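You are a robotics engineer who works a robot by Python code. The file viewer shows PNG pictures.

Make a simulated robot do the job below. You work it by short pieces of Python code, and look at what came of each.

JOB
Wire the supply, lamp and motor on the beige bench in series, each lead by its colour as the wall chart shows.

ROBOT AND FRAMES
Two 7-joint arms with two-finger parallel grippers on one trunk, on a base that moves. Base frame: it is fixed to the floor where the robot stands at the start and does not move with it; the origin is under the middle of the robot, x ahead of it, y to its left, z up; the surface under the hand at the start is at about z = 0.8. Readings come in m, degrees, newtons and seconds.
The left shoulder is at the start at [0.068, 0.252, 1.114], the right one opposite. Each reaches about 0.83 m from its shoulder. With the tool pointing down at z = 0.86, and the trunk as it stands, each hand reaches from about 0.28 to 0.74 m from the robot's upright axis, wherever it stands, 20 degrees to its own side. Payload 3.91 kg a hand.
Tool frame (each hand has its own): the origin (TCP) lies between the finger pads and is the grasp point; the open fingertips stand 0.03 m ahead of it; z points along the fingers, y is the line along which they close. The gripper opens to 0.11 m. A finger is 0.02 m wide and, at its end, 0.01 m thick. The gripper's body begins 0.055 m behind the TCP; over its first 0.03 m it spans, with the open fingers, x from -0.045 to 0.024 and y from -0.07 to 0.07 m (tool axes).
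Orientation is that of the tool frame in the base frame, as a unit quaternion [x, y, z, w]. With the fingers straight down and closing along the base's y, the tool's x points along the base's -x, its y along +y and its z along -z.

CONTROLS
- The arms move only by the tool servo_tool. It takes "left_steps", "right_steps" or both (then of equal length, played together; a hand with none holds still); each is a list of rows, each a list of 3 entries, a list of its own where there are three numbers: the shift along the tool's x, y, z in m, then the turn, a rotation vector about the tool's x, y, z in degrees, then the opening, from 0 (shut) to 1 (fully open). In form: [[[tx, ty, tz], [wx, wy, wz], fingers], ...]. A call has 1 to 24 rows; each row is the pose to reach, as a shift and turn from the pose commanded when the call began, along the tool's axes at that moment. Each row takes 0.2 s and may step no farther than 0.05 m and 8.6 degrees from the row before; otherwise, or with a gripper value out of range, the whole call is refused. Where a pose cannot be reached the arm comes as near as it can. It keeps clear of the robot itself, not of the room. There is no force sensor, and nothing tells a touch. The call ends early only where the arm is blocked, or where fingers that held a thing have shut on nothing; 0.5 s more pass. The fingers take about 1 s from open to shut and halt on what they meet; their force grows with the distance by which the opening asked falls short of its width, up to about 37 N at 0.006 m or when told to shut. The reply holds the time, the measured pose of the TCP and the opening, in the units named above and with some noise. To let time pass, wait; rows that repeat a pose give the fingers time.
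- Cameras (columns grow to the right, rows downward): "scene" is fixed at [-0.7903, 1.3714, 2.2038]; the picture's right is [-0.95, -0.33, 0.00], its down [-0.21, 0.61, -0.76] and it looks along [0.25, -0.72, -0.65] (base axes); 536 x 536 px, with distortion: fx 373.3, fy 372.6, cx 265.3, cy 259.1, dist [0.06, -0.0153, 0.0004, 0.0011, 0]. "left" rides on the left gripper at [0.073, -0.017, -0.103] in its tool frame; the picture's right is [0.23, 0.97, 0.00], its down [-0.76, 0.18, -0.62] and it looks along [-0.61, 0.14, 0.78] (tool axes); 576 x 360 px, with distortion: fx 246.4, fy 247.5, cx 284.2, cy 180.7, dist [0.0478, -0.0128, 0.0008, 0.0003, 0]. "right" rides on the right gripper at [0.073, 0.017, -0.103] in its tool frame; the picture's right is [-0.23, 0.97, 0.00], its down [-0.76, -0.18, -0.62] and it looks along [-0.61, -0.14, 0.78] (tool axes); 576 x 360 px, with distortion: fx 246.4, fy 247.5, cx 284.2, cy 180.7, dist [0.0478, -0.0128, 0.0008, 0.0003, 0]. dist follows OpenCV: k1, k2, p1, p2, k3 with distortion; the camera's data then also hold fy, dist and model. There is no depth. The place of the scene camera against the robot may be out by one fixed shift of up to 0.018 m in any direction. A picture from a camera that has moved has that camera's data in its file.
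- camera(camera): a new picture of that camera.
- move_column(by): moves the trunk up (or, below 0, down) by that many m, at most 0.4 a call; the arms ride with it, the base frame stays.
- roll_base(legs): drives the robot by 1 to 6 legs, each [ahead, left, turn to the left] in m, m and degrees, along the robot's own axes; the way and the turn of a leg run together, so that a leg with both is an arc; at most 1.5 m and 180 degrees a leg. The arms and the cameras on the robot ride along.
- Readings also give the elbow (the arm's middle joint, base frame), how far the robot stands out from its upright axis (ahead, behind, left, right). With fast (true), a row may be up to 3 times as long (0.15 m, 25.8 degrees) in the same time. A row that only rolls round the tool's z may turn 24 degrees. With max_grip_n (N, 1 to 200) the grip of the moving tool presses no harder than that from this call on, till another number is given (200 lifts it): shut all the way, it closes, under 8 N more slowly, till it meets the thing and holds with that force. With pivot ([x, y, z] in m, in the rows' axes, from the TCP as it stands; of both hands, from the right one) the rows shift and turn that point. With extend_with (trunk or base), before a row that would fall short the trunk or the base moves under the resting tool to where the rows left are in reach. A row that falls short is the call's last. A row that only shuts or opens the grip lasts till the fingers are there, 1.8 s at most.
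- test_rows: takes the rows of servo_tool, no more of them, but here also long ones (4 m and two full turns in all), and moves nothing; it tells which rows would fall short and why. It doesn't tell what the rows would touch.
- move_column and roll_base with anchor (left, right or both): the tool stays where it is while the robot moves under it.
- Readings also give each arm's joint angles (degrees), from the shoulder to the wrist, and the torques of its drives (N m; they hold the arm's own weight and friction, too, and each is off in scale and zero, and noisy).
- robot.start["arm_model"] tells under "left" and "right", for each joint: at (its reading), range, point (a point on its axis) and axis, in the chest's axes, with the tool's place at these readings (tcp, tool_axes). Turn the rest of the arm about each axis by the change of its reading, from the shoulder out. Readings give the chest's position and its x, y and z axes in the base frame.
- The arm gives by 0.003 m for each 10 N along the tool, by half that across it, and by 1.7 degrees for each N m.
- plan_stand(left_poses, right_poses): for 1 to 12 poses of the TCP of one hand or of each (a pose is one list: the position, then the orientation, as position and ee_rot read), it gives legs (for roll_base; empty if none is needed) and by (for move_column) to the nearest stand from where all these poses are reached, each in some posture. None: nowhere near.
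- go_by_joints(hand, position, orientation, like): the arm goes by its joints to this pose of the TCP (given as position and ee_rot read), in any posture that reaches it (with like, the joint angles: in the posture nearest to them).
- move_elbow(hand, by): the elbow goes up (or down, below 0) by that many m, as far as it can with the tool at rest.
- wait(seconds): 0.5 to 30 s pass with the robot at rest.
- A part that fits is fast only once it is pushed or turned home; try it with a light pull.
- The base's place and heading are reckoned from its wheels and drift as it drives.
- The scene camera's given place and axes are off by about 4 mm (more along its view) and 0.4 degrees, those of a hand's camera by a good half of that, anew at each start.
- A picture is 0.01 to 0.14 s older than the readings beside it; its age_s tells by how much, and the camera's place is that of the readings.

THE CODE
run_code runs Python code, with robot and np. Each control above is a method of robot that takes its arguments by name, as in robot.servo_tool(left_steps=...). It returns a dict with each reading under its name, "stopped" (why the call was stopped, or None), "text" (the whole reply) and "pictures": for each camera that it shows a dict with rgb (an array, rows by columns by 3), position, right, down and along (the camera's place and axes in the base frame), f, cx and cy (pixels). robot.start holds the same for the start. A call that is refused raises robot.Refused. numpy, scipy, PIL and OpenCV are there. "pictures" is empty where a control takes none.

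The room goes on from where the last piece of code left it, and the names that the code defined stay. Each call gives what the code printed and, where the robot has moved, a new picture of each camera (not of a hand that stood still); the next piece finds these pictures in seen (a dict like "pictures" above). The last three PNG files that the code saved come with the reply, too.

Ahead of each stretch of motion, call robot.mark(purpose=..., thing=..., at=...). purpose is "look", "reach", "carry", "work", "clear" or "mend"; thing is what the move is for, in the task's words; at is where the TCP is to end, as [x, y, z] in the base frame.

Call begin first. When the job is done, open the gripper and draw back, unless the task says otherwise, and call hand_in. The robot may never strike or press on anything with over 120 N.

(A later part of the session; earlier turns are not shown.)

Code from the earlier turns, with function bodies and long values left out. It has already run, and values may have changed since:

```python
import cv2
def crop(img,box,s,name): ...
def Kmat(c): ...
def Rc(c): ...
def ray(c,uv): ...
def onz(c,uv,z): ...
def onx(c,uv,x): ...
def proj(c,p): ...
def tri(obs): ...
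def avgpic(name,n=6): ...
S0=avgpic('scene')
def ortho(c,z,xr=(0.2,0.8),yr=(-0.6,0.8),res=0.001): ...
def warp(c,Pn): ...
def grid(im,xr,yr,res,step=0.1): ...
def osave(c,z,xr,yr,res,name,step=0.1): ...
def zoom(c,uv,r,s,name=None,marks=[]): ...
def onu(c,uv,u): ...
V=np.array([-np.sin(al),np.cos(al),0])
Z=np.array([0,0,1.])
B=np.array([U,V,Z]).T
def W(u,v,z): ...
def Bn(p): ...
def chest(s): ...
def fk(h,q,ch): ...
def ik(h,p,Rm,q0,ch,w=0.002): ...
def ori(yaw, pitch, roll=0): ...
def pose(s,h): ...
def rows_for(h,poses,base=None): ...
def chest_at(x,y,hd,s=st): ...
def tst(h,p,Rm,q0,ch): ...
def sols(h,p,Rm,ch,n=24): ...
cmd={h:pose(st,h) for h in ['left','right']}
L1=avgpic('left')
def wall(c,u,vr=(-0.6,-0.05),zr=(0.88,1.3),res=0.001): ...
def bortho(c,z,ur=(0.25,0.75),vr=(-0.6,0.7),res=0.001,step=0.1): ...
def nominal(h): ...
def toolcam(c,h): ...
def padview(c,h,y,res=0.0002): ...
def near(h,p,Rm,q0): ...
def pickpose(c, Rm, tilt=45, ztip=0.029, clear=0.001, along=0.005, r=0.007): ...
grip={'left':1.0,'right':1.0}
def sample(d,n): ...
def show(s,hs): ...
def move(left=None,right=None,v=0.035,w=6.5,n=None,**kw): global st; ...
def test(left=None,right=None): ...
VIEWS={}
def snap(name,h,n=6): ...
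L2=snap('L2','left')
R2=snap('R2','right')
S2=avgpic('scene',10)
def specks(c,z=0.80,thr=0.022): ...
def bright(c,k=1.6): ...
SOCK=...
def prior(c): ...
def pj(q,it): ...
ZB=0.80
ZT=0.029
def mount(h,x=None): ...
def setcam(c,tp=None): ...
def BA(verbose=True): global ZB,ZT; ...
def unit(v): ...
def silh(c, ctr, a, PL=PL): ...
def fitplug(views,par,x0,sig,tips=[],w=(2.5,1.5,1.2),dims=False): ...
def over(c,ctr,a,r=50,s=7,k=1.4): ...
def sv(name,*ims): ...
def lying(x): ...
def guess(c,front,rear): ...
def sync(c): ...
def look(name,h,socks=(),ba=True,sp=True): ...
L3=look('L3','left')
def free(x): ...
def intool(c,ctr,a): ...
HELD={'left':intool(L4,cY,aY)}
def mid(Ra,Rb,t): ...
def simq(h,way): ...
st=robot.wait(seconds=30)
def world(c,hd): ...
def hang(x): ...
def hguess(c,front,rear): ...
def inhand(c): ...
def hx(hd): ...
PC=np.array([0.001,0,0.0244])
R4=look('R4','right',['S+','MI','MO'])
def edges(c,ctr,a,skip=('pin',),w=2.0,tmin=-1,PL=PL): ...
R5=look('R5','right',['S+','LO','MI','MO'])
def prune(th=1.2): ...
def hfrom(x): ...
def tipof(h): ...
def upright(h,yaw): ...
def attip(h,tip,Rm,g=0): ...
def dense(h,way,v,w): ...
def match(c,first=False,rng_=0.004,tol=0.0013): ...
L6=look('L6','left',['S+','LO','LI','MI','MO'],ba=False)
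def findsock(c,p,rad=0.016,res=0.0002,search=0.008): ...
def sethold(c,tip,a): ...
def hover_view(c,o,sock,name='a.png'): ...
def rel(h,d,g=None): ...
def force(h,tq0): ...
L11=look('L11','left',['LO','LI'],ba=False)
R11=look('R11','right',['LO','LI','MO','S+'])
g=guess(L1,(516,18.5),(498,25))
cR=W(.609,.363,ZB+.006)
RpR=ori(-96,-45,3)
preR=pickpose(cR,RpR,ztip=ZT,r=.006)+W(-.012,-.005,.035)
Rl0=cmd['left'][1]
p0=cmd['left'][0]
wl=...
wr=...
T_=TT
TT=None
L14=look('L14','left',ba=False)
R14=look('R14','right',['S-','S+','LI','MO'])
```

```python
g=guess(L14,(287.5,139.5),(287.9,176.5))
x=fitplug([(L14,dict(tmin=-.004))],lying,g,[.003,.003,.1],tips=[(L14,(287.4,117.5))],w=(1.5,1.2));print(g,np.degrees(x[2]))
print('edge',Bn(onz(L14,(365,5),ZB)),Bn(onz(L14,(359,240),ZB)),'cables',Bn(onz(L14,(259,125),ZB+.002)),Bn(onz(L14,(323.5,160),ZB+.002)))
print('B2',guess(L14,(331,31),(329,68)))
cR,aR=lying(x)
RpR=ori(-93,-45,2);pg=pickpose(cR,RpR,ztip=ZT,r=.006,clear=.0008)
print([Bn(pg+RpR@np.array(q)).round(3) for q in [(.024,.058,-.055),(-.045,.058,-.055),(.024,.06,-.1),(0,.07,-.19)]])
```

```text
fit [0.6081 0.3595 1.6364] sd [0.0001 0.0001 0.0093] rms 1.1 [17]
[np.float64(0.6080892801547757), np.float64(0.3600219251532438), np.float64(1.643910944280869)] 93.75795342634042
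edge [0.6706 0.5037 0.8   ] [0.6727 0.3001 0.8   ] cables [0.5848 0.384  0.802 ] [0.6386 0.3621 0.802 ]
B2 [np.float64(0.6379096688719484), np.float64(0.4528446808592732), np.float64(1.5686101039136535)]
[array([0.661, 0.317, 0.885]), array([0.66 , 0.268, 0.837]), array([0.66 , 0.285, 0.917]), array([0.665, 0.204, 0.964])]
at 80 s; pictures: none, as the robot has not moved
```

```python
sync(L14);sync(R14)
RpR=ori(-93.5,-45,2);pg=pickpose(cR,RpR,ztip=ZT,r=.006,clear=.0004)
robot.mark(purpose='reach',thing='red lead',at=pg.tolist())
move(left=[(pg+[0,0,.016],RpR,.2),(pg,RpR,.2)],n=5)
L15=look('L15','left')
sv('a.png',over(L15,cR,aR,60,7))
print(intool(L15,cR,aR))
```

```text
left at [0.6089 0.3423 0.8282] err mm [2.7 0.3 1. ] deg [-0.36  0.28 -0.05] open 0.0209 q [77.4, 96.7, -80.8, 96.5, 52.2, -84.9, -45.4] tq [4.57, 10.36, 7.33, -1.45, -0.51, -0.01, 0.07] elb [0.36 0.33 1.12]
t 81.5 stopped None chest [0.0439, -0.1425, 1.1241]
match (np.float64(1.8835273333777587), array([ 0.001 , -0.0025])) 2 15
rms 0.4130925117351656 ZB 0.8000122129627485 ZT 0.02784275997077383 sd [0.0005 0.0007]
d [0. 0. 0. 0. 0. 0.] vs cmd [2.7 0.3 1.1]
(array([-0.0036, -0.0028,  0.0278]), array([ 0.7016, -0.1286,  0.7009]))
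at 82 s; pictures: scene, left, a.png
```

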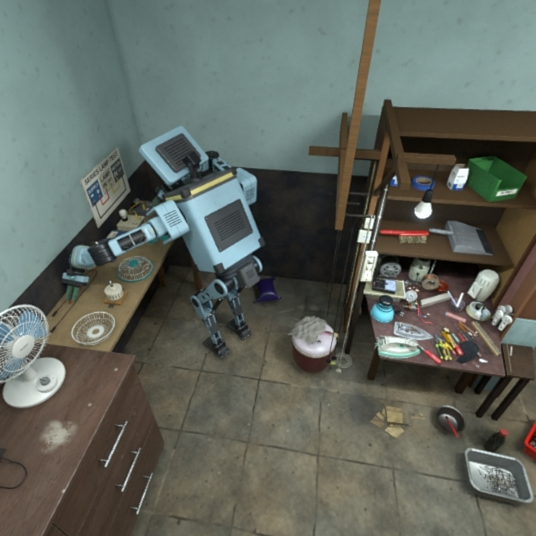

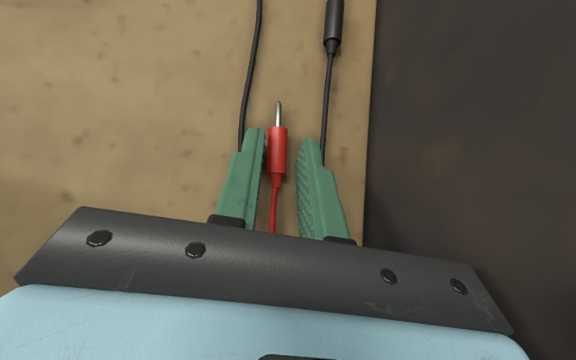

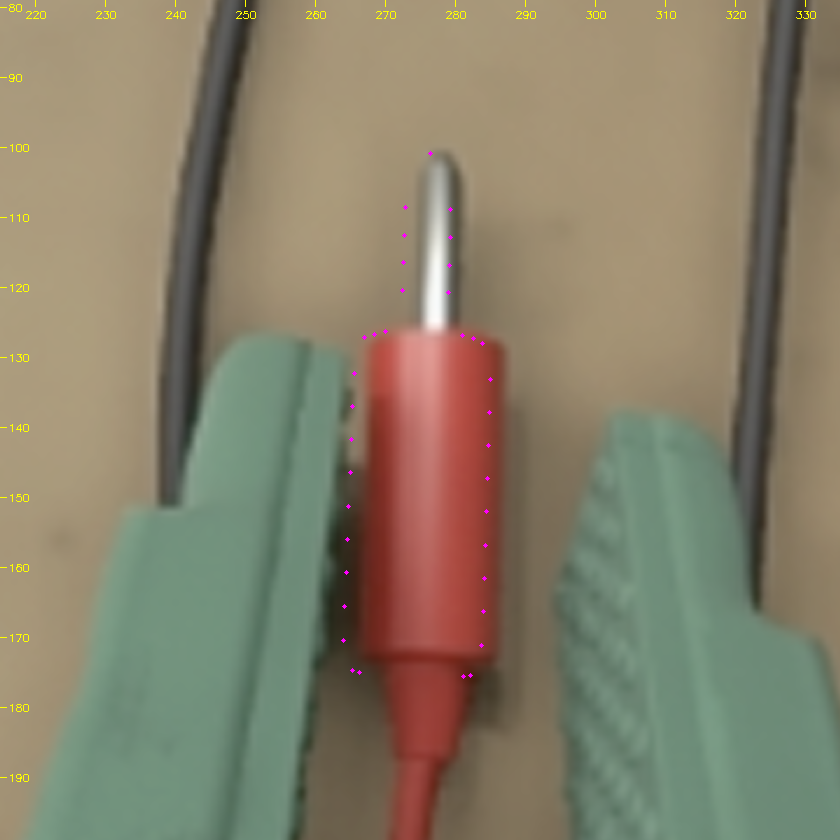

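```python
move(left=[rel('left',[-.001,0,0],0)],n=1)
L16=look('L16','left',ba=False,sp=False)
h0=[-.003,0,.029,np.pi/4,-.02]
sv('a.png',over(L16,*inhand(L16)(h0),55,7))
```

```text
left at [0.608  0.3422 0.8293] err mm [2.8 0.2 2.1] deg [-0.25  0.18 -0.09] open 0.011 q [77.3, 96.8, -80.9, 96.7, 52.2, -84.9, -45.2] tq [4.87, 11.69, 6.89, -0.93, -0.46, -0.15, 0.15] elb [0.36 0.33 1.12]
t 82.1 stopped None chest [0.0438, -0.1426, 1.1241]
at 82 s; pictures: scene, left, a.png
```

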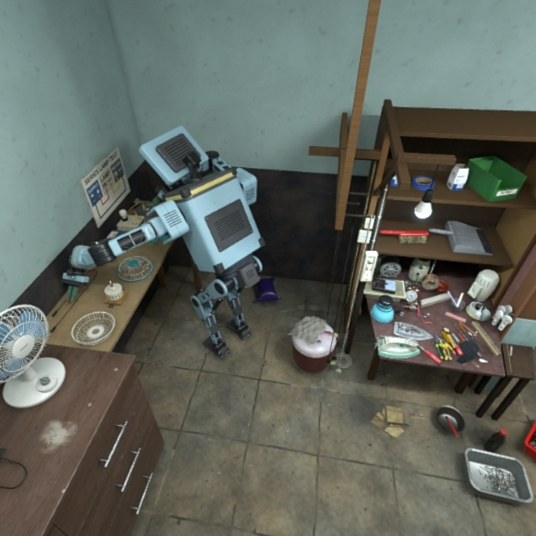

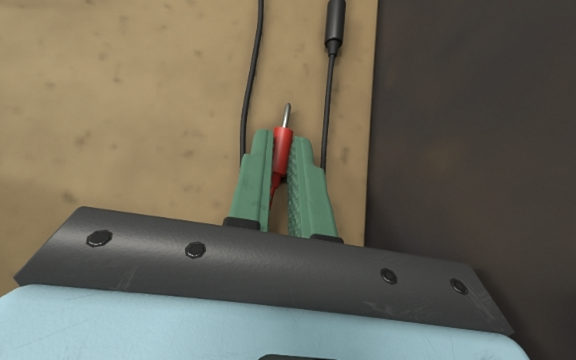

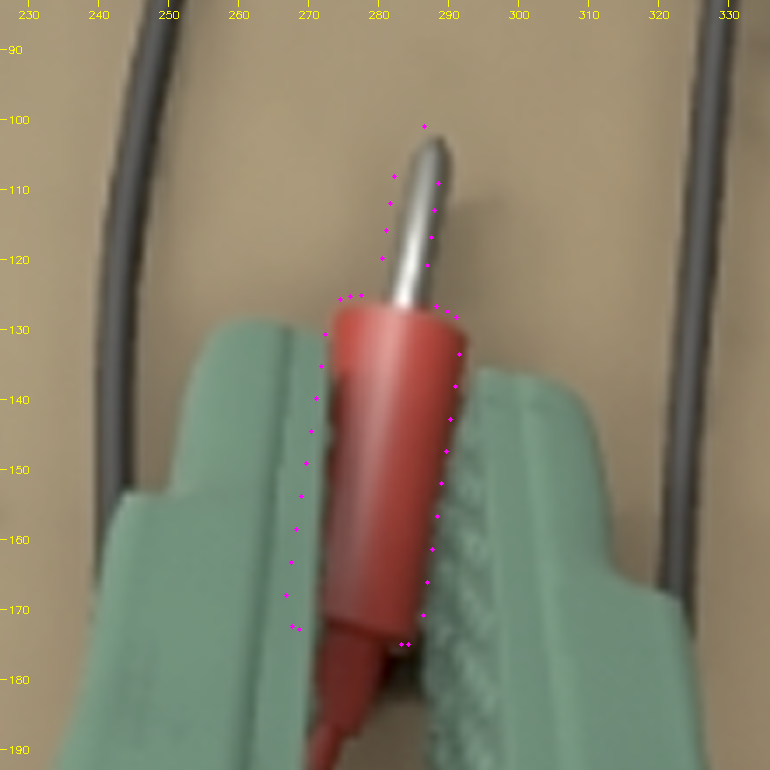

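```python
xl=fitplug([(L16,dict(skip=['pin','sideb','rear']))],inhand(L16),[-.004,0,.0293,np.pi/4,.02],[.0007,.0005,.0007,.02,.03],tips=[(L16,(288.6,102.3))],w=(1.5,1.2))
HELD['left']=hfrom(xl);sync(L16)
def atc(h,c,Rm,g=0): return (B@np.array(c,float)-Rm@HELD[h][0],Rm,g)
Rh=ori(-55,45);Ra=cmd['left'][1]
wl=[atc('left',[.595,.335,.89],mid(Ra,Rh,.04)),atc('left',[.58,.19,1.0],mid(Ra,Rh,.5)),atc('left',[.597,.04,1.055],mid(Ra,Rh,.97)),atc('left',[.60,.022,1.08],Rh),atc('left',[.60,.02,1.125],Rh)]
fin=atc('left',[.49,-.18,1.2],Rh)
simq('left',wl+[fin])
test(left=wl+[fin,attip('left',[.565,-.1,.875],ori(-28,50))])
print(dense('left',wl,.035,6.5)[0])
```

```text
fit [-0.0039  0.0005  0.0291  0.7981  0.0123] sd [0.0003 0.0001 0.0007 0.019  0.0075] rms 1.09 [15]
[ 83. 104. -72. 107.  58. -95. -49.] 0.0 elb [0.33 0.35 1.15] wr [0.58 0.19 1.06] z [ 0.07  0.66 -0.74]
[100. 109. -59. 113.  93. -95. -34.] 0.0 elb [0.3  0.36 1.16] wr [0.54 0.18 1.22] z [ 0.15  0.04 -0.99]
[110. 110. -65. 122. 107. -61.  -9.] 0.0 elb [0.29 0.36 1.14] wr [0.51 0.16 1.21] z [ 0.39 -0.55 -0.74]
[111. 107. -62. 121. 107. -61.  -4.] 0.0 elb [0.3  0.36 1.14] wr [0.51 0.15 1.23] z [ 0.41 -0.58 -0.71]
[113. 103. -55. 118. 108. -71.  -2.] 0.0 elb [0.32 0.35 1.14] wr [0.51 0.15 1.28] z [ 0.41 -0.58 -0.71]
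[136.  63. -58. 127.  93. -91.  46.] 0.0 elb [0.47 0.2  1.18] wr [ 0.4  -0.05  1.35] z [ 0.41 -0.58 -0.71]
left hand would fall short: row 7 (row 7: joint 4 at its end (1 is at the shoulder); short by 0.154 m and 15.0 degrees; the last pose is in reach with the trunk moved by 0.05 m; with extend_with the robot looks for a place from which the rows are in reach)
[ 0.      2.5695  9.3522 16.2823 17.1311 18.4181]
at 82 s; pictures: scene
```

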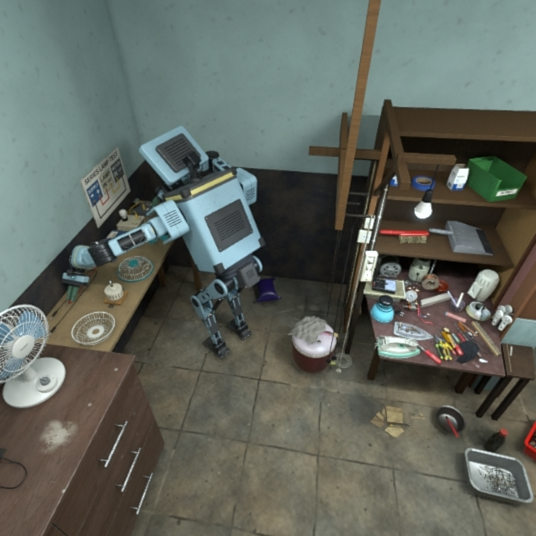

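```python
TT=[0,2.6,9.4,16.3,18.3,20.8]
sm=sample(dense('left',wl,.035,6.5),19)
r=robot.test_rows(left_steps=rows_for('left',sm+[fin,attip('left',[.54,-.14,1.05],ori(-55,48)),attip('left',[.565,-.125,.88],ori(-55,50)),attip('left',[.567,-.165,.85],ori(-50,50)),attip('left',[.567,-.165,.812],ori(-50,50))]))['text'];print(r)
def glide(h,tgt,n=10):
    global st
    p0,R0_=cmd[h];t=np.arange(1,n+1)/n;s_=np.where(t<.5,2*t*t,1-2*(1-t)**2)
    st=robot.servo_tool(**{h+'_steps':rows_for(h,[(p0+(tgt[0]-p0)*k,mid(R0_,tgt[1],k),tgt[2]) for k in s_])})
    cmd[h]=tgt[:2];grip[h]=tgt[2];show(st,[h])
if 'every row' in r:
    robot.mark(purpose='carry',thing='red lead',at=fin[0].tolist())
    move(left=wl)
    if not st['stopped']:
        pic=robot.camera(camera='right')['pictures']['right'];sv('a.png',pic['rgb'][::-1,::-1])
        glide('left',fin,11)
        fr=[robot.camera(camera='right')['pictures']['right'] for i in range(8)]
        sv('b.png',*[f['rgb'][40:210,270:450] for f in fr])
TT=None
```

```text
every row is in reach
left at [0.5845 0.041  1.1427] err mm [-1.7  2.2 -0.1] deg [ 0.2  -0.07 -0.22] open 0.011 q [113.6, 103.3, -54.8, 118.0, 108.0, -70.6, -1.7] tq [5.14, 1.14, 8.93, -2.23, -0.02, 0.67, 0.16] elb [0.32 0.35 1.13]
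t 87.2 stopped None chest [0.0442, -0.1418, 1.1224]
left at [ 0.4758 -0.1585  1.2185] err mm [-0.4  2.7  0.7] deg [ 0.2  -0.07 -0.22] open 0.011 q [128.0, 60.5, -48.0, 127.0, 91.3, -96.0, 46.3] tq [11.08, -1.72, 6.6, -3.39, -0.72, 0.63, 0.08] elb [0.48 0.18 1.16]
t 90.2 stopped None chest [0.0436, -0.1417, 1.1238]
at 91 s; pictures: scene, left, a.png, b.png
```

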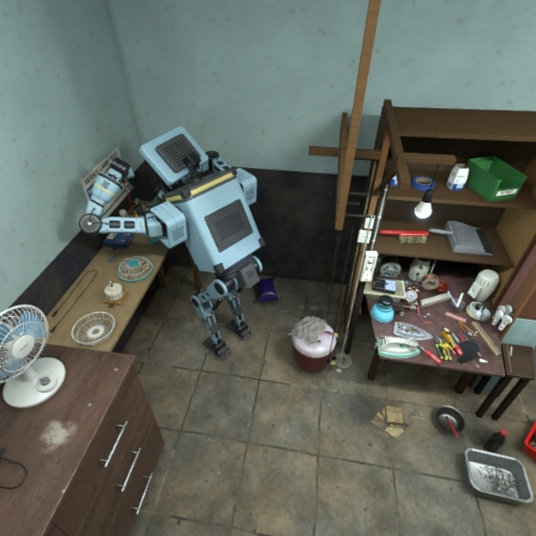

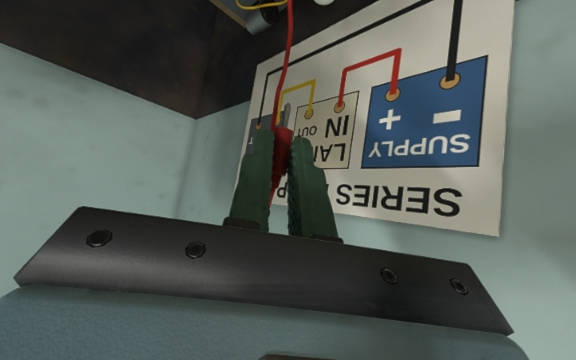

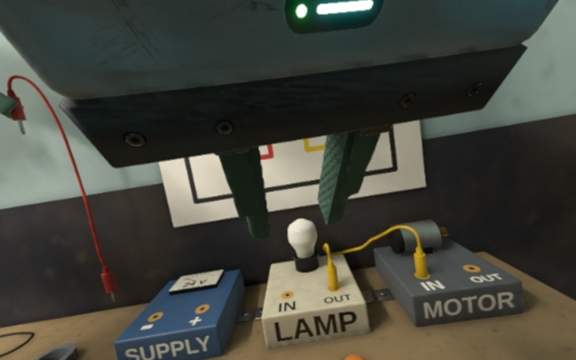

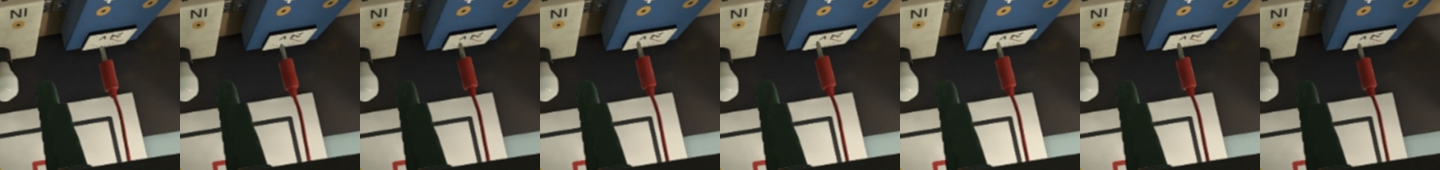

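```python
def redc(f,box=(350,80,410,140)):
    a=f['rgb'][box[1]:box[3],box[0]:box[2]].astype(float);m=((a[...,0]>1.9*a[...,1]+10)).astype(np.uint8);m=cv2.erode(m,np.ones((5,5)))
    ys,xs=np.nonzero(m);return np.round([xs.mean()+box[0],ys.mean()+box[1]],1)
print([redc(robot.camera(camera='right')['pictures']['right']).tolist() for i in range(10)])
R15=look('R15','right',['S-','S+','LI','MO'])
sv('a.png',zoom(bright(R15),(377,112),40,10))
```

```text
[[376.8, 114.8], [376.9, 115.0], [376.8, 114.8], [376.8, 114.7], [376.8, 114.7], [376.8, 114.8], [376.7, 114.8], [376.8, 114.8], [376.8, 114.7], [377.0, 115.2]]
match (np.float64(12.638507230527964), array([ 0.    , -0.0005])) 14 18
S- [-0.2  0.7  0. ] 0.84
S+ [-0.1  0.6  0. ] 0.85
LI [0.3 0.8 0. ] 0.93
MO [0.6 0.1 0. ] 0.88
rms 0.4120693535202717 ZB 0.800048199055363 ZT 0.027775994211422246 sd [0.0004 0.0007]
d [ 0.2 -0.4 -0.2  0.5  0.1 -0.8] vs cmd [ 0.1 -0.2 -0.1]
at 91 s; pictures: a.png
```

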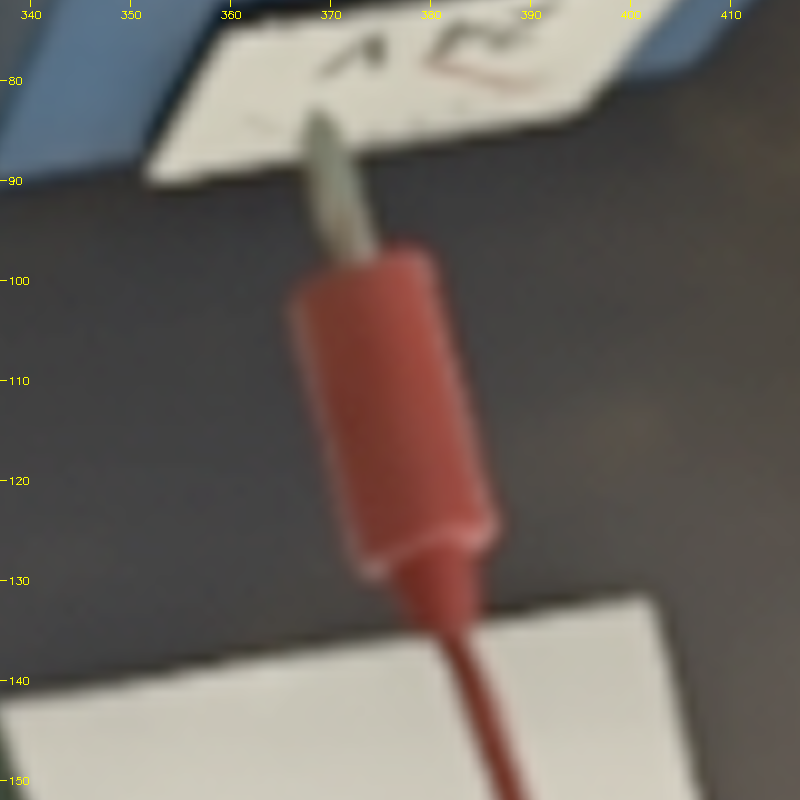

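```python
g=hguess(R15,(373.3,100.6),(379.7,127.6));print(g)
sync(R15);cH=W(*g[:3]);Rr=ori(10,45);hd=unit(Rr[:,2]*[1,1,0])
robot.mark(purpose='reach',thing='red lead, free plug',at=(cH-Rr@PC).tolist())
move(right=[(cH-Rr@PC-hd*.035,Rr,.3)],v=.028)
R16=look('R16','right',['S-','S+','LI','MO'])
sv('a.png',over(R16,cH,-Z,55,8))
```

```text
[np.float64(0.506000206186465), np.float64(-0.20549255460344967), np.float64(0.9434458406538927), 0, 0]
right at [ 0.4555 -0.2139  0.9617] err mm [0.3 0.5 0.3] deg [-0.08  0.02  0.09] open 0.0329 q [119.4, -2.2, -93.8, 102.5, 47.8, -66.7, 71.1] tq [12.81, -1.17, 9.05, -0.68, -0.46, 0.22, 0.06] elb [ 0.19 -0.52  1.11]
t 93.1 stopped None chest [0.0453, -0.1425, 1.1243]
match (np.float64(8.102747897045408), array([-0.002,  0.   ])) 11 13
S- [ 1.8 -0.1  0. ] 0.9
S+ [ 1.7 -0.2  0. ] 0.9
LI [ 1.7 -0.4  0. ] 0.94
MO [8.8 9.6 0. ] 0.31
rms 0.4716632068489874 ZB 0.8001968791035671 ZT 0.02770864450031338 sd [0.0004 0.0007]
d [-0.9  0.1 -0.3  0.1  0.6  1. ] vs cmd [-0.1  0.4 -0.6]
at 93 s; pictures: scene, right, a.png
```

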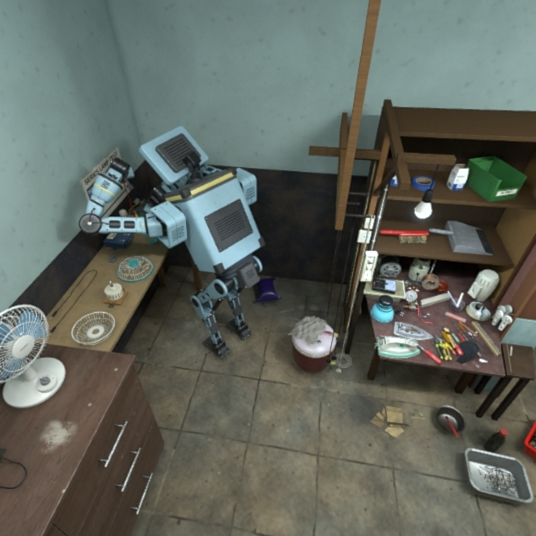

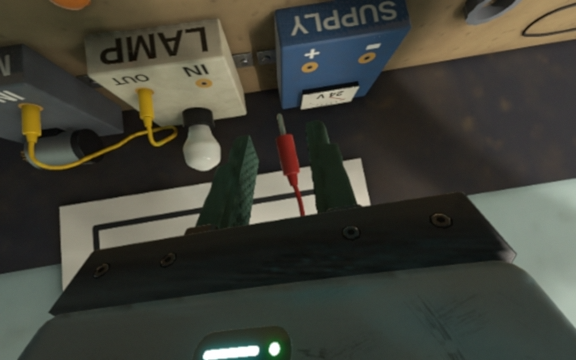

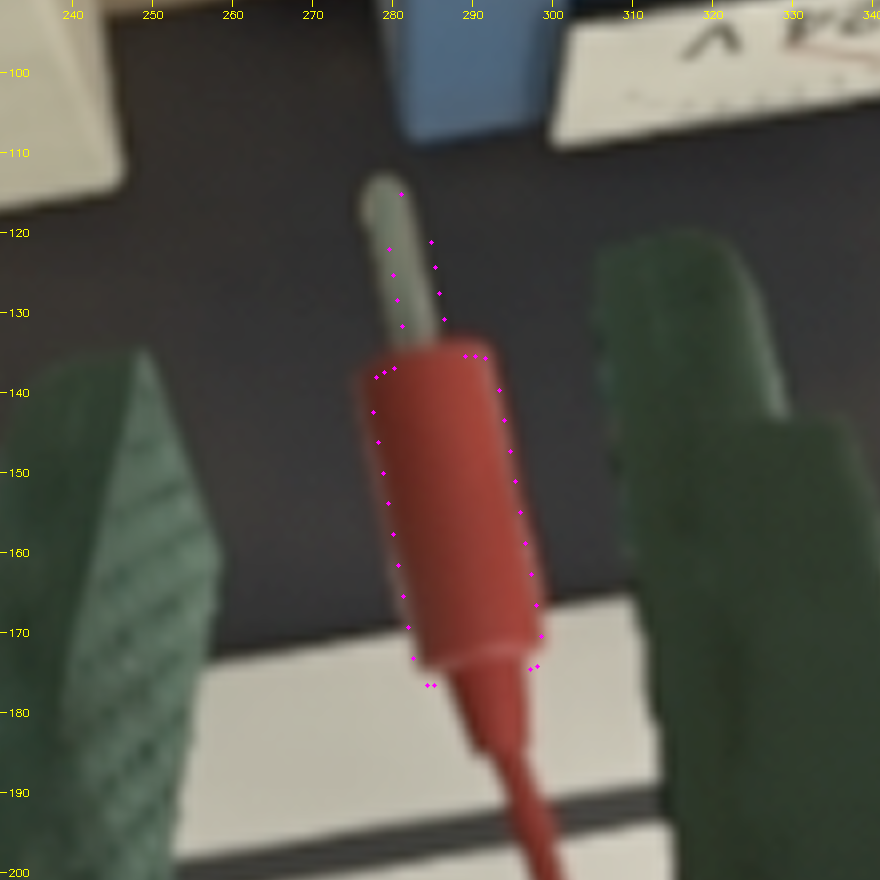

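```python
prune();BA(False)
ts=[tri([(R15,a),(R16,b)]) for a,b in [((368.7,82.8),(278.7,112.8)),((373.3,100.6),(284,136.2)),((379.7,127.6),(291.2,173.2))]]
for t in ts: print(Bn(t[0]),t[1])
print(hguess(R16,(284,136.2),(291.2,173.2)))
cH=(ts[1][0]+ts[2][0])/2;aH=unit(ts[0][0]-ts[2][0]);print(Bn(cH),Bn(aH))
sync(R16)
if np.linalg.norm(Bn(cH)-g[:3])<.012:
    p=cH-Rr@(PC+[0.0005,0,.001])
    robot.mark(purpose='reach',thing='red lead, free plug',at=p.tolist())
    move(right=[(p,Rr,.24)],n=4)
    move(right=[(p,Rr,0)],n=1)
    R17=look('R17','right',['S-','S+','LI'])
    HELD['right']=intool(R17,cH,aH);print(HELD['right'])
    sv('a.png',over(R17,*world(R17,HELD['right']),50,8))
```

```text
pruned 1
rms 0.4426478104946361 ZB 0.8001709586100004 ZT 0.027702338561398178 sd [0.0004 0.0007]
[ 0.5051 -0.207   0.9104] [0.0007385786535635869, 0.0007385786535636886]
[ 0.506  -0.2059  0.9287] [0.0008708133273178591, 0.0008708133273176328]
[ 0.5065 -0.2051  0.9568] [0.0006334520274845191, 0.0006334520274844289]
[np.float64(0.5031926665467008), np.float64(-0.20582170615092601), np.float64(0.9426513050029743), 0, 0]
[ 0.5063 -0.2055  0.9427] [-0.0301 -0.0418 -0.9987]
right at [ 0.4895 -0.2099  0.9625] err mm [-0.1 -1.5  0.8] deg [0.04 0.08 0.06] open 0.0259 q [118.9, -5.7, -93.2, 93.6, 49.8, -63.7, 66.0] tq [14.28, -1.28, 10.01, -0.7, -0.41, 0.24, 0.0] elb [ 0.2  -0.5   1.12]
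t 94.6 stopped None chest [0.0452, -0.1425, 1.1242]
right at [ 0.4895 -0.2098  0.9626] err mm [-0.1 -1.4  0.9] deg [0.04 0.08 0.06] open 0.0106 q [118.9, -5.7, -93.2, 93.6, 49.8, -63.7, 66.0] tq [13.9, -0.6, 9.91, -0.49, -0.45, 0.26, 0.06] elb [ 0.2  -0.5   1.12]
t 95.1 stopped None chest [0.0452, -0.1425, 1.1242]
match (np.float64(5.787079288744527), array([0.0005, 0.0015])) 7 9
S- [-0.6 -0.9  0. ] 0.94
S+ [-0.6 -0.7  0. ] 0.95
LI [-0.4 -0.2  0. ] 0.95
rms 0.44309668372761546 ZB 0.8000991023574847 ZT 0.027779114515938893 sd [0.0004 0.0007]
d [-0.3  0.3  0.5  0.6  0.4  0.1] vs cmd [-0.4 -0.8  0.9]
(array([0.0017, 0.0007, 0.0264]), array([ 0.7313, -0.0368,  0.6811]))
at 95 s; pictures: scene, right, a.png
```

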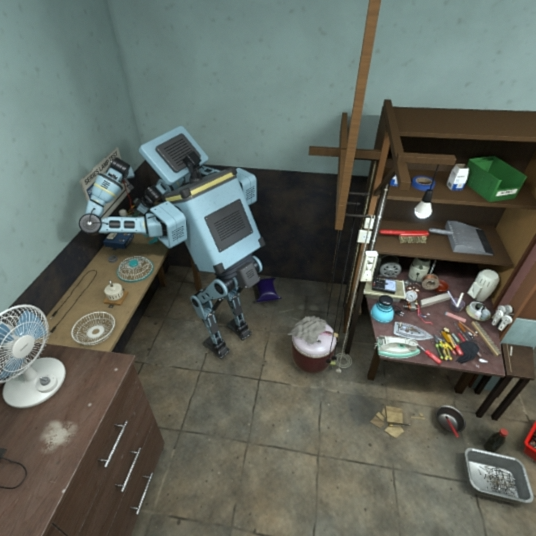

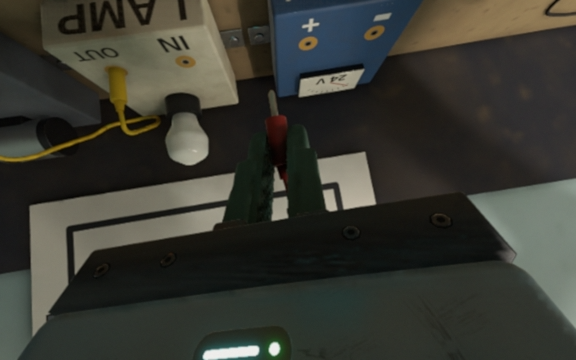

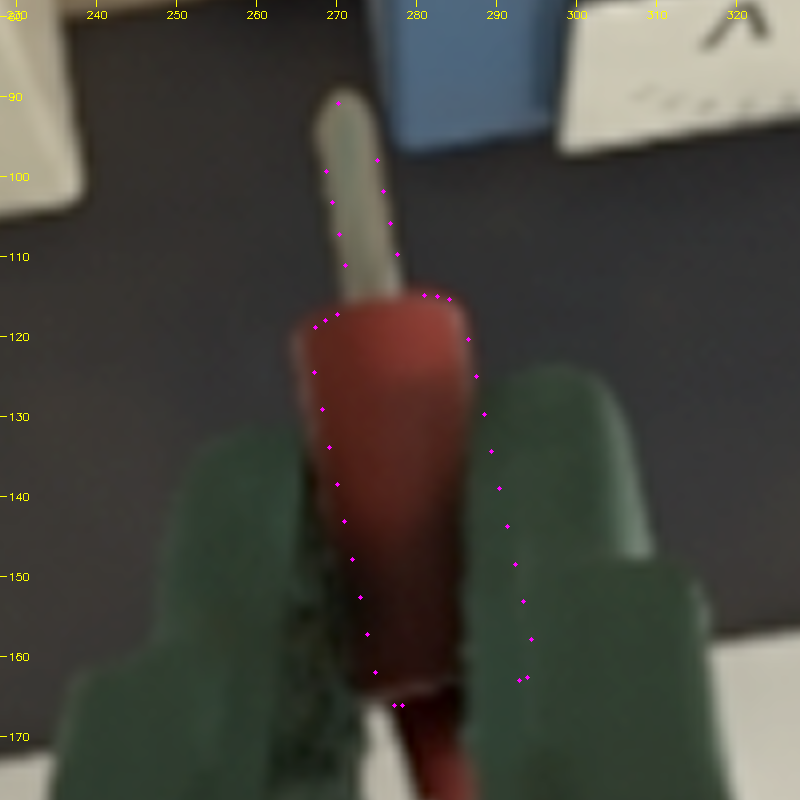

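```python
HELD['right']=hfrom([.0026,-.0003,.0246,np.radians(48),.005])
print(proj(R17,R17['tool'][0]+R17['tool'][1]@tipof('right')))
L17=look('L17','left',sp=False,ba=False);sync(L17);sync(R17)
RrI=upright('right',4)
wr=[(W(.525,-.262,.945),RrI,0),attip('right',SOCK['LI']+[0,0,.007],RrI)]
RlI=ori(-52,48)
wl=[(W(.515,-.125,1.1),mid(Rh,RlI,.4),0),attip('left',[.565,-.13,.875],RlI)]
TT=[0,4.5,10]
r=robot.test_rows(left_steps=rows_for('left',wl),right_steps=rows_for('right',wr))['text'];print(r)
if 'every row' in r:
    robot.mark(purpose='carry',thing='red lead to lamp IN',at=wr[-1][0].tolist())
    move(left=wl,right=wr);TT=None
    R18=look('R18','right',['LI','S+','S-'],ba=False);L18=look('L18','left',['S+','S-','LI','MO'])
    hover_view(R18,L18,'LI')
    sv('b.png',over(R18,*world(R18,HELD['right']),55,6),over(L18,*world(R18,HELD['right']),40,8))
TT=None
```

```text
[270.1294  89.831 ]
every row is in reach
left at [ 0.549  -0.1096  0.9227] err mm [ 0.4  0.9 -0.8] deg [ 0.14 -0.11  0.12] open 0.011 q [81.8, 86.8, -65.9, 136.1, 45.3, -44.5, 48.2] tq [8.49, 6.19, 8.39, 0.99, -0.37, 0.48, 0.12] elb [0.4 0.3 1.1]
right at [ 0.553  -0.2769  0.8982] err mm [ 1.6 -1.2  0.4] deg [-0.37 -0.02  0.09] open 0.0105 q [112.5, -4.7, -98.1, 79.6, 42.3, -52.8, 64.5] tq [14.94, -2.5, 9.39, -0.26, -0.51, 0.44, 0.07] elb [ 0.2  -0.5   1.07]
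t 97.9 stopped None chest [0.0438, -0.1417, 1.1238]
LI [0.5 0.3 0. ] 0.96
S+ [0.7 0.8 0. ] 0.95
S- [1. 1. 0.] 0.58
match (np.float64(9.174371564301335), array([0.001, 0.001])) 10 17
S+ [-0.1 -0.9  0. ] 0.95
S- [ 0.2 -0.6  0. ] 0.97
LI [-0.4 -0.8  0. ] 0.87
MO [9.6 9.6 0. ] 0.43
rms 0.4382043234316404 ZB 0.8001824672690776 ZT 0.027780761213140607 sd [0.0004 0.0006]
d [ 0.3  0.2 -0.4 -0.4 -0.4  1.3] vs cmd [ 1.   0.7 -0.8]
at 98 s; pictures: scene, right, left, a.png, b.png
```

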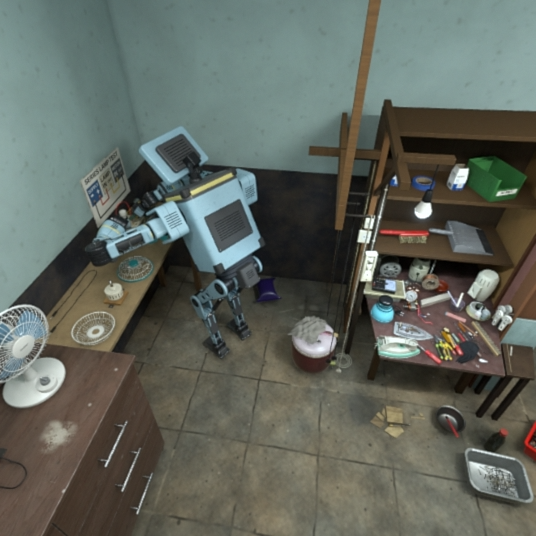

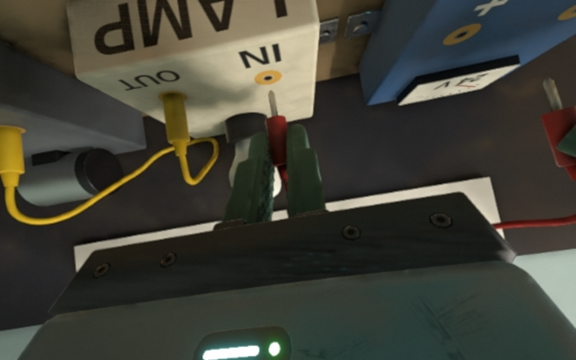

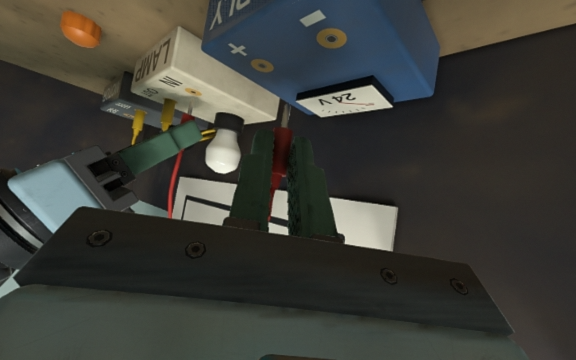

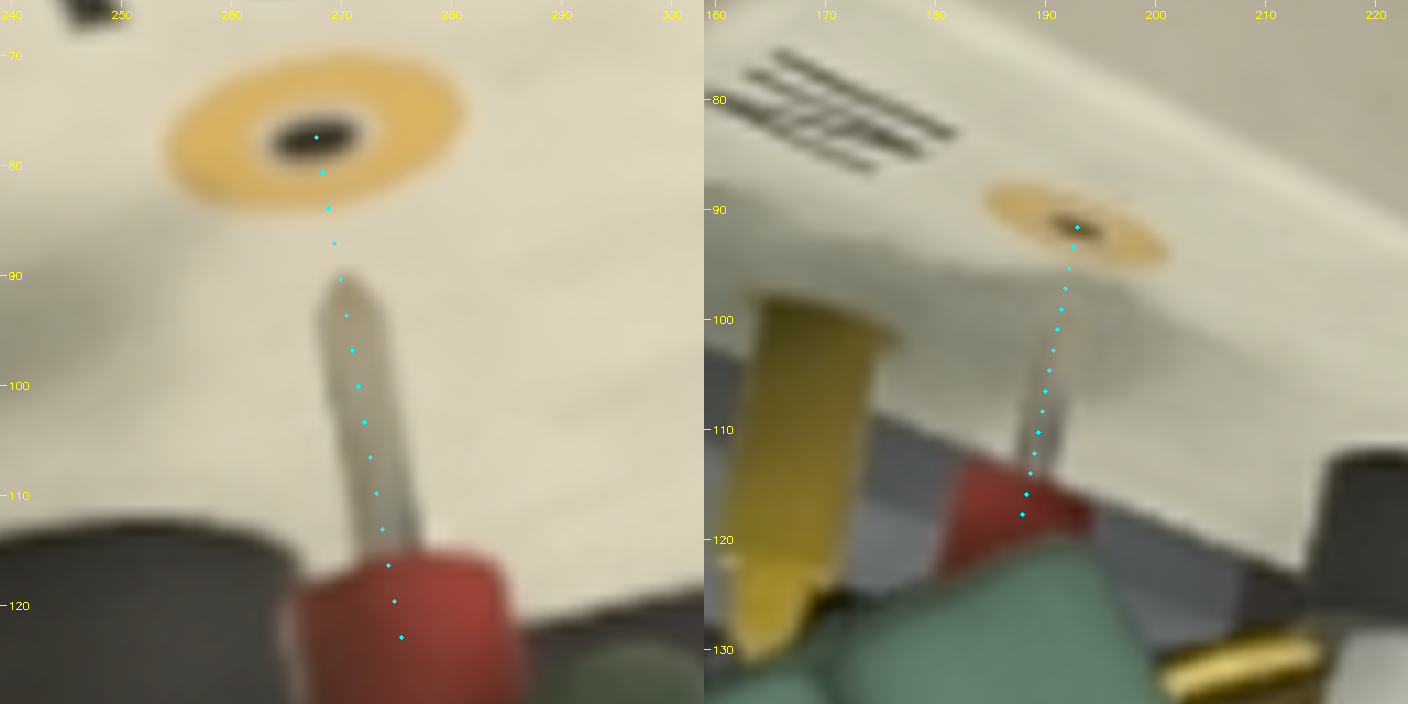

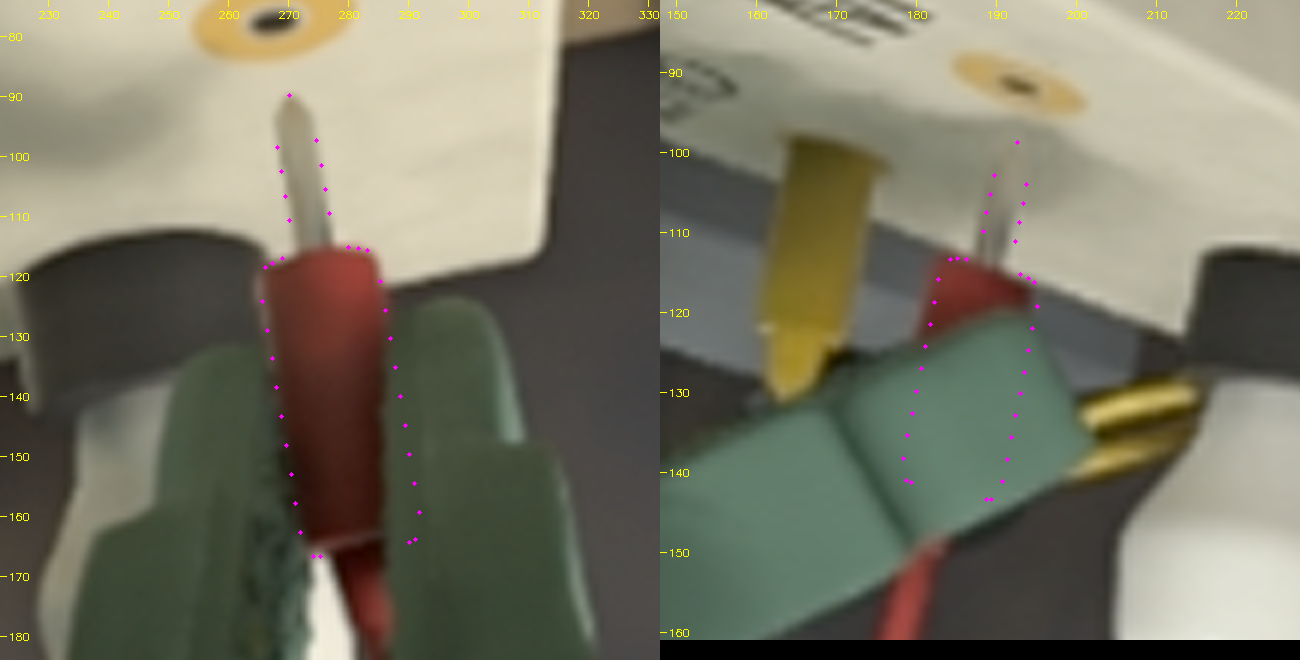

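```python
tp=tri([(R18,(270.4,89.7)),(L18,(191.7,98.7))]);off=Bn(tp[0])-SOCK['LI'];print(off,tp[1])
sethold(R18,tp[0],world(R18,HELD['right'])[1])
robot.mark(purpose='work',thing='red plug into lamp IN',at=(cmd['right'][0]-[0,0,.026]).tolist())
tq0=np.array(st['right_joint torques'])
move(right=[rel('right',[-off[0],-off[1],-.005]),rel('right',[-off[0],-off[1],-off[2]-.018-.011])],n=8);print('F',force('right',tq0))
R19=look('tmpR','right',[],ba=False,sp=False);L19=look('tmpL','left',['S+','S-'])
hover_view(R19,L19,'LI')
print('model',Bn(R19['tool'][0]+R19['tool'][1]@tipof('right'))-SOCK['LI'])
```

```text
[0.     0.0004 0.0077] [8.12696423834412e-06, 8.126964238511388e-06]
[np.float64(0.002992348970139659), np.float64(2.3067002053886732e-05), np.float64(0.02350122452702534), np.float64(0.8377580409572783), np.float64(0.004999937501171869)]
right at [ 0.5533 -0.2765  0.8733] err mm [ 1.9 -0.4 12.1] deg [-0.19 -0.83 -0.02] open 0.0102 q [109.1, -4.9, -99.0, 78.3, 37.8, -51.5, 65.8] tq [5.62, -1.94, 0.62, -0.86, 1.23, -1.1, 0.05] elb [ 0.2  -0.5   1.05]
t 99.7 stopped None chest [0.0425, -0.1421, 1.1232]
F [  1.    0.8 -20.4]
match (np.float64(9.563569725354064), array([0.0005, 0.002 ])) 12 13
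S+ [ 0.3 -1.   0. ] 0.96
S- [ 0.3 -0.8  0. ] 0.97
rms 0.437910278438364 ZB 0.8002649608777751 ZT 0.027716967621203768 sd [0.0004 0.0006]
d [ 0.1  0.3 -0.4  0.3 -0.2  0.5] vs cmd [-0.2  0.7 -0.1]
model [ 0.0002 -0.0002 -0.0175]
at 100 s; pictures: scene, right, a.png
```

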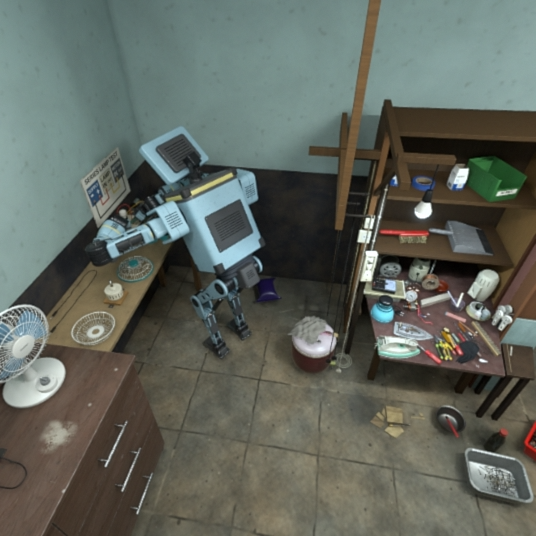

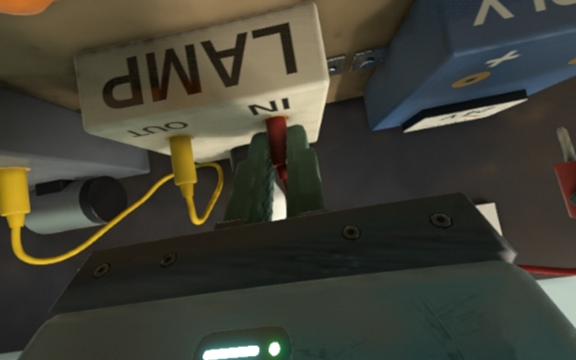

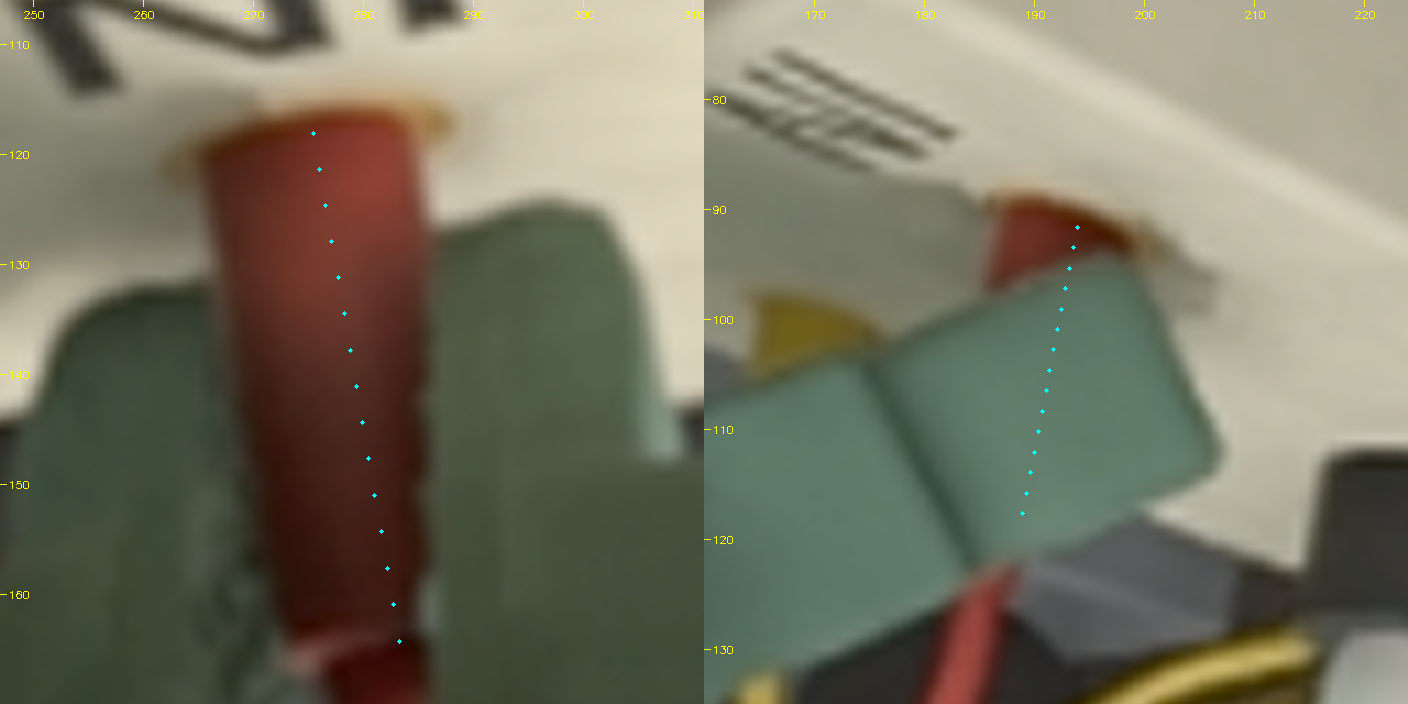

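```python
robot.mark(purpose='work',thing='light pull on red plug in lamp IN',at=(cmd['right'][0]+[0,0,.014]).tolist())
move(right=[rel('right',[0,0,.0142])],n=3);print('F',force('right',tq0))
R19=look('tmpR','right',[],ba=False,sp=False);L19=look('tmpL','left',['S+','S-'])
hover_view(R19,L19,'LI')
print('model',Bn(R19['tool'][0]+R19['tool'][1]@tipof('right'))-SOCK['LI'])
sv('b.png',over(L18,*world(L18,HELD['left']),55,6,1.8),over(R18,*world(L18,HELD['left']),55,6,1.8))
```

```text
right at [ 0.5524 -0.2764  0.8763] err mm [ 1.  -0.4  0.9] deg [0.26 0.58 0.22] open 0.0102 q [110.3, -5.4, -99.2, 77.9, 40.7, -52.1, 65.0] tq [20.4, -2.38, 13.58, 0.23, -1.54, 1.28, 0.06] elb [ 0.2  -0.5   1.06]
t 101.4 stopped None chest [0.0438, -0.1414, 1.1239]
F [-2.6 -1.3 11.8]
match (np.float64(15.128558625967852), array([0.    , 0.0005])) 16 17
S+ [-0.  -0.3  0. ] 0.95
S- [ 0.  -0.3  0. ] 0.97
rms 0.42977160127416636 ZB 0.8002245230662017 ZT 0.027744286282308527 sd [0.0004 0.0006]
d [-0.   0.3 -0.1  0.1 -0.2  0.3] vs cmd [ 1.   0.7 -0.5]
model [-0.0006  0.0002 -0.0144]
at 101 s; pictures: scene, right, a.png, b.png
```

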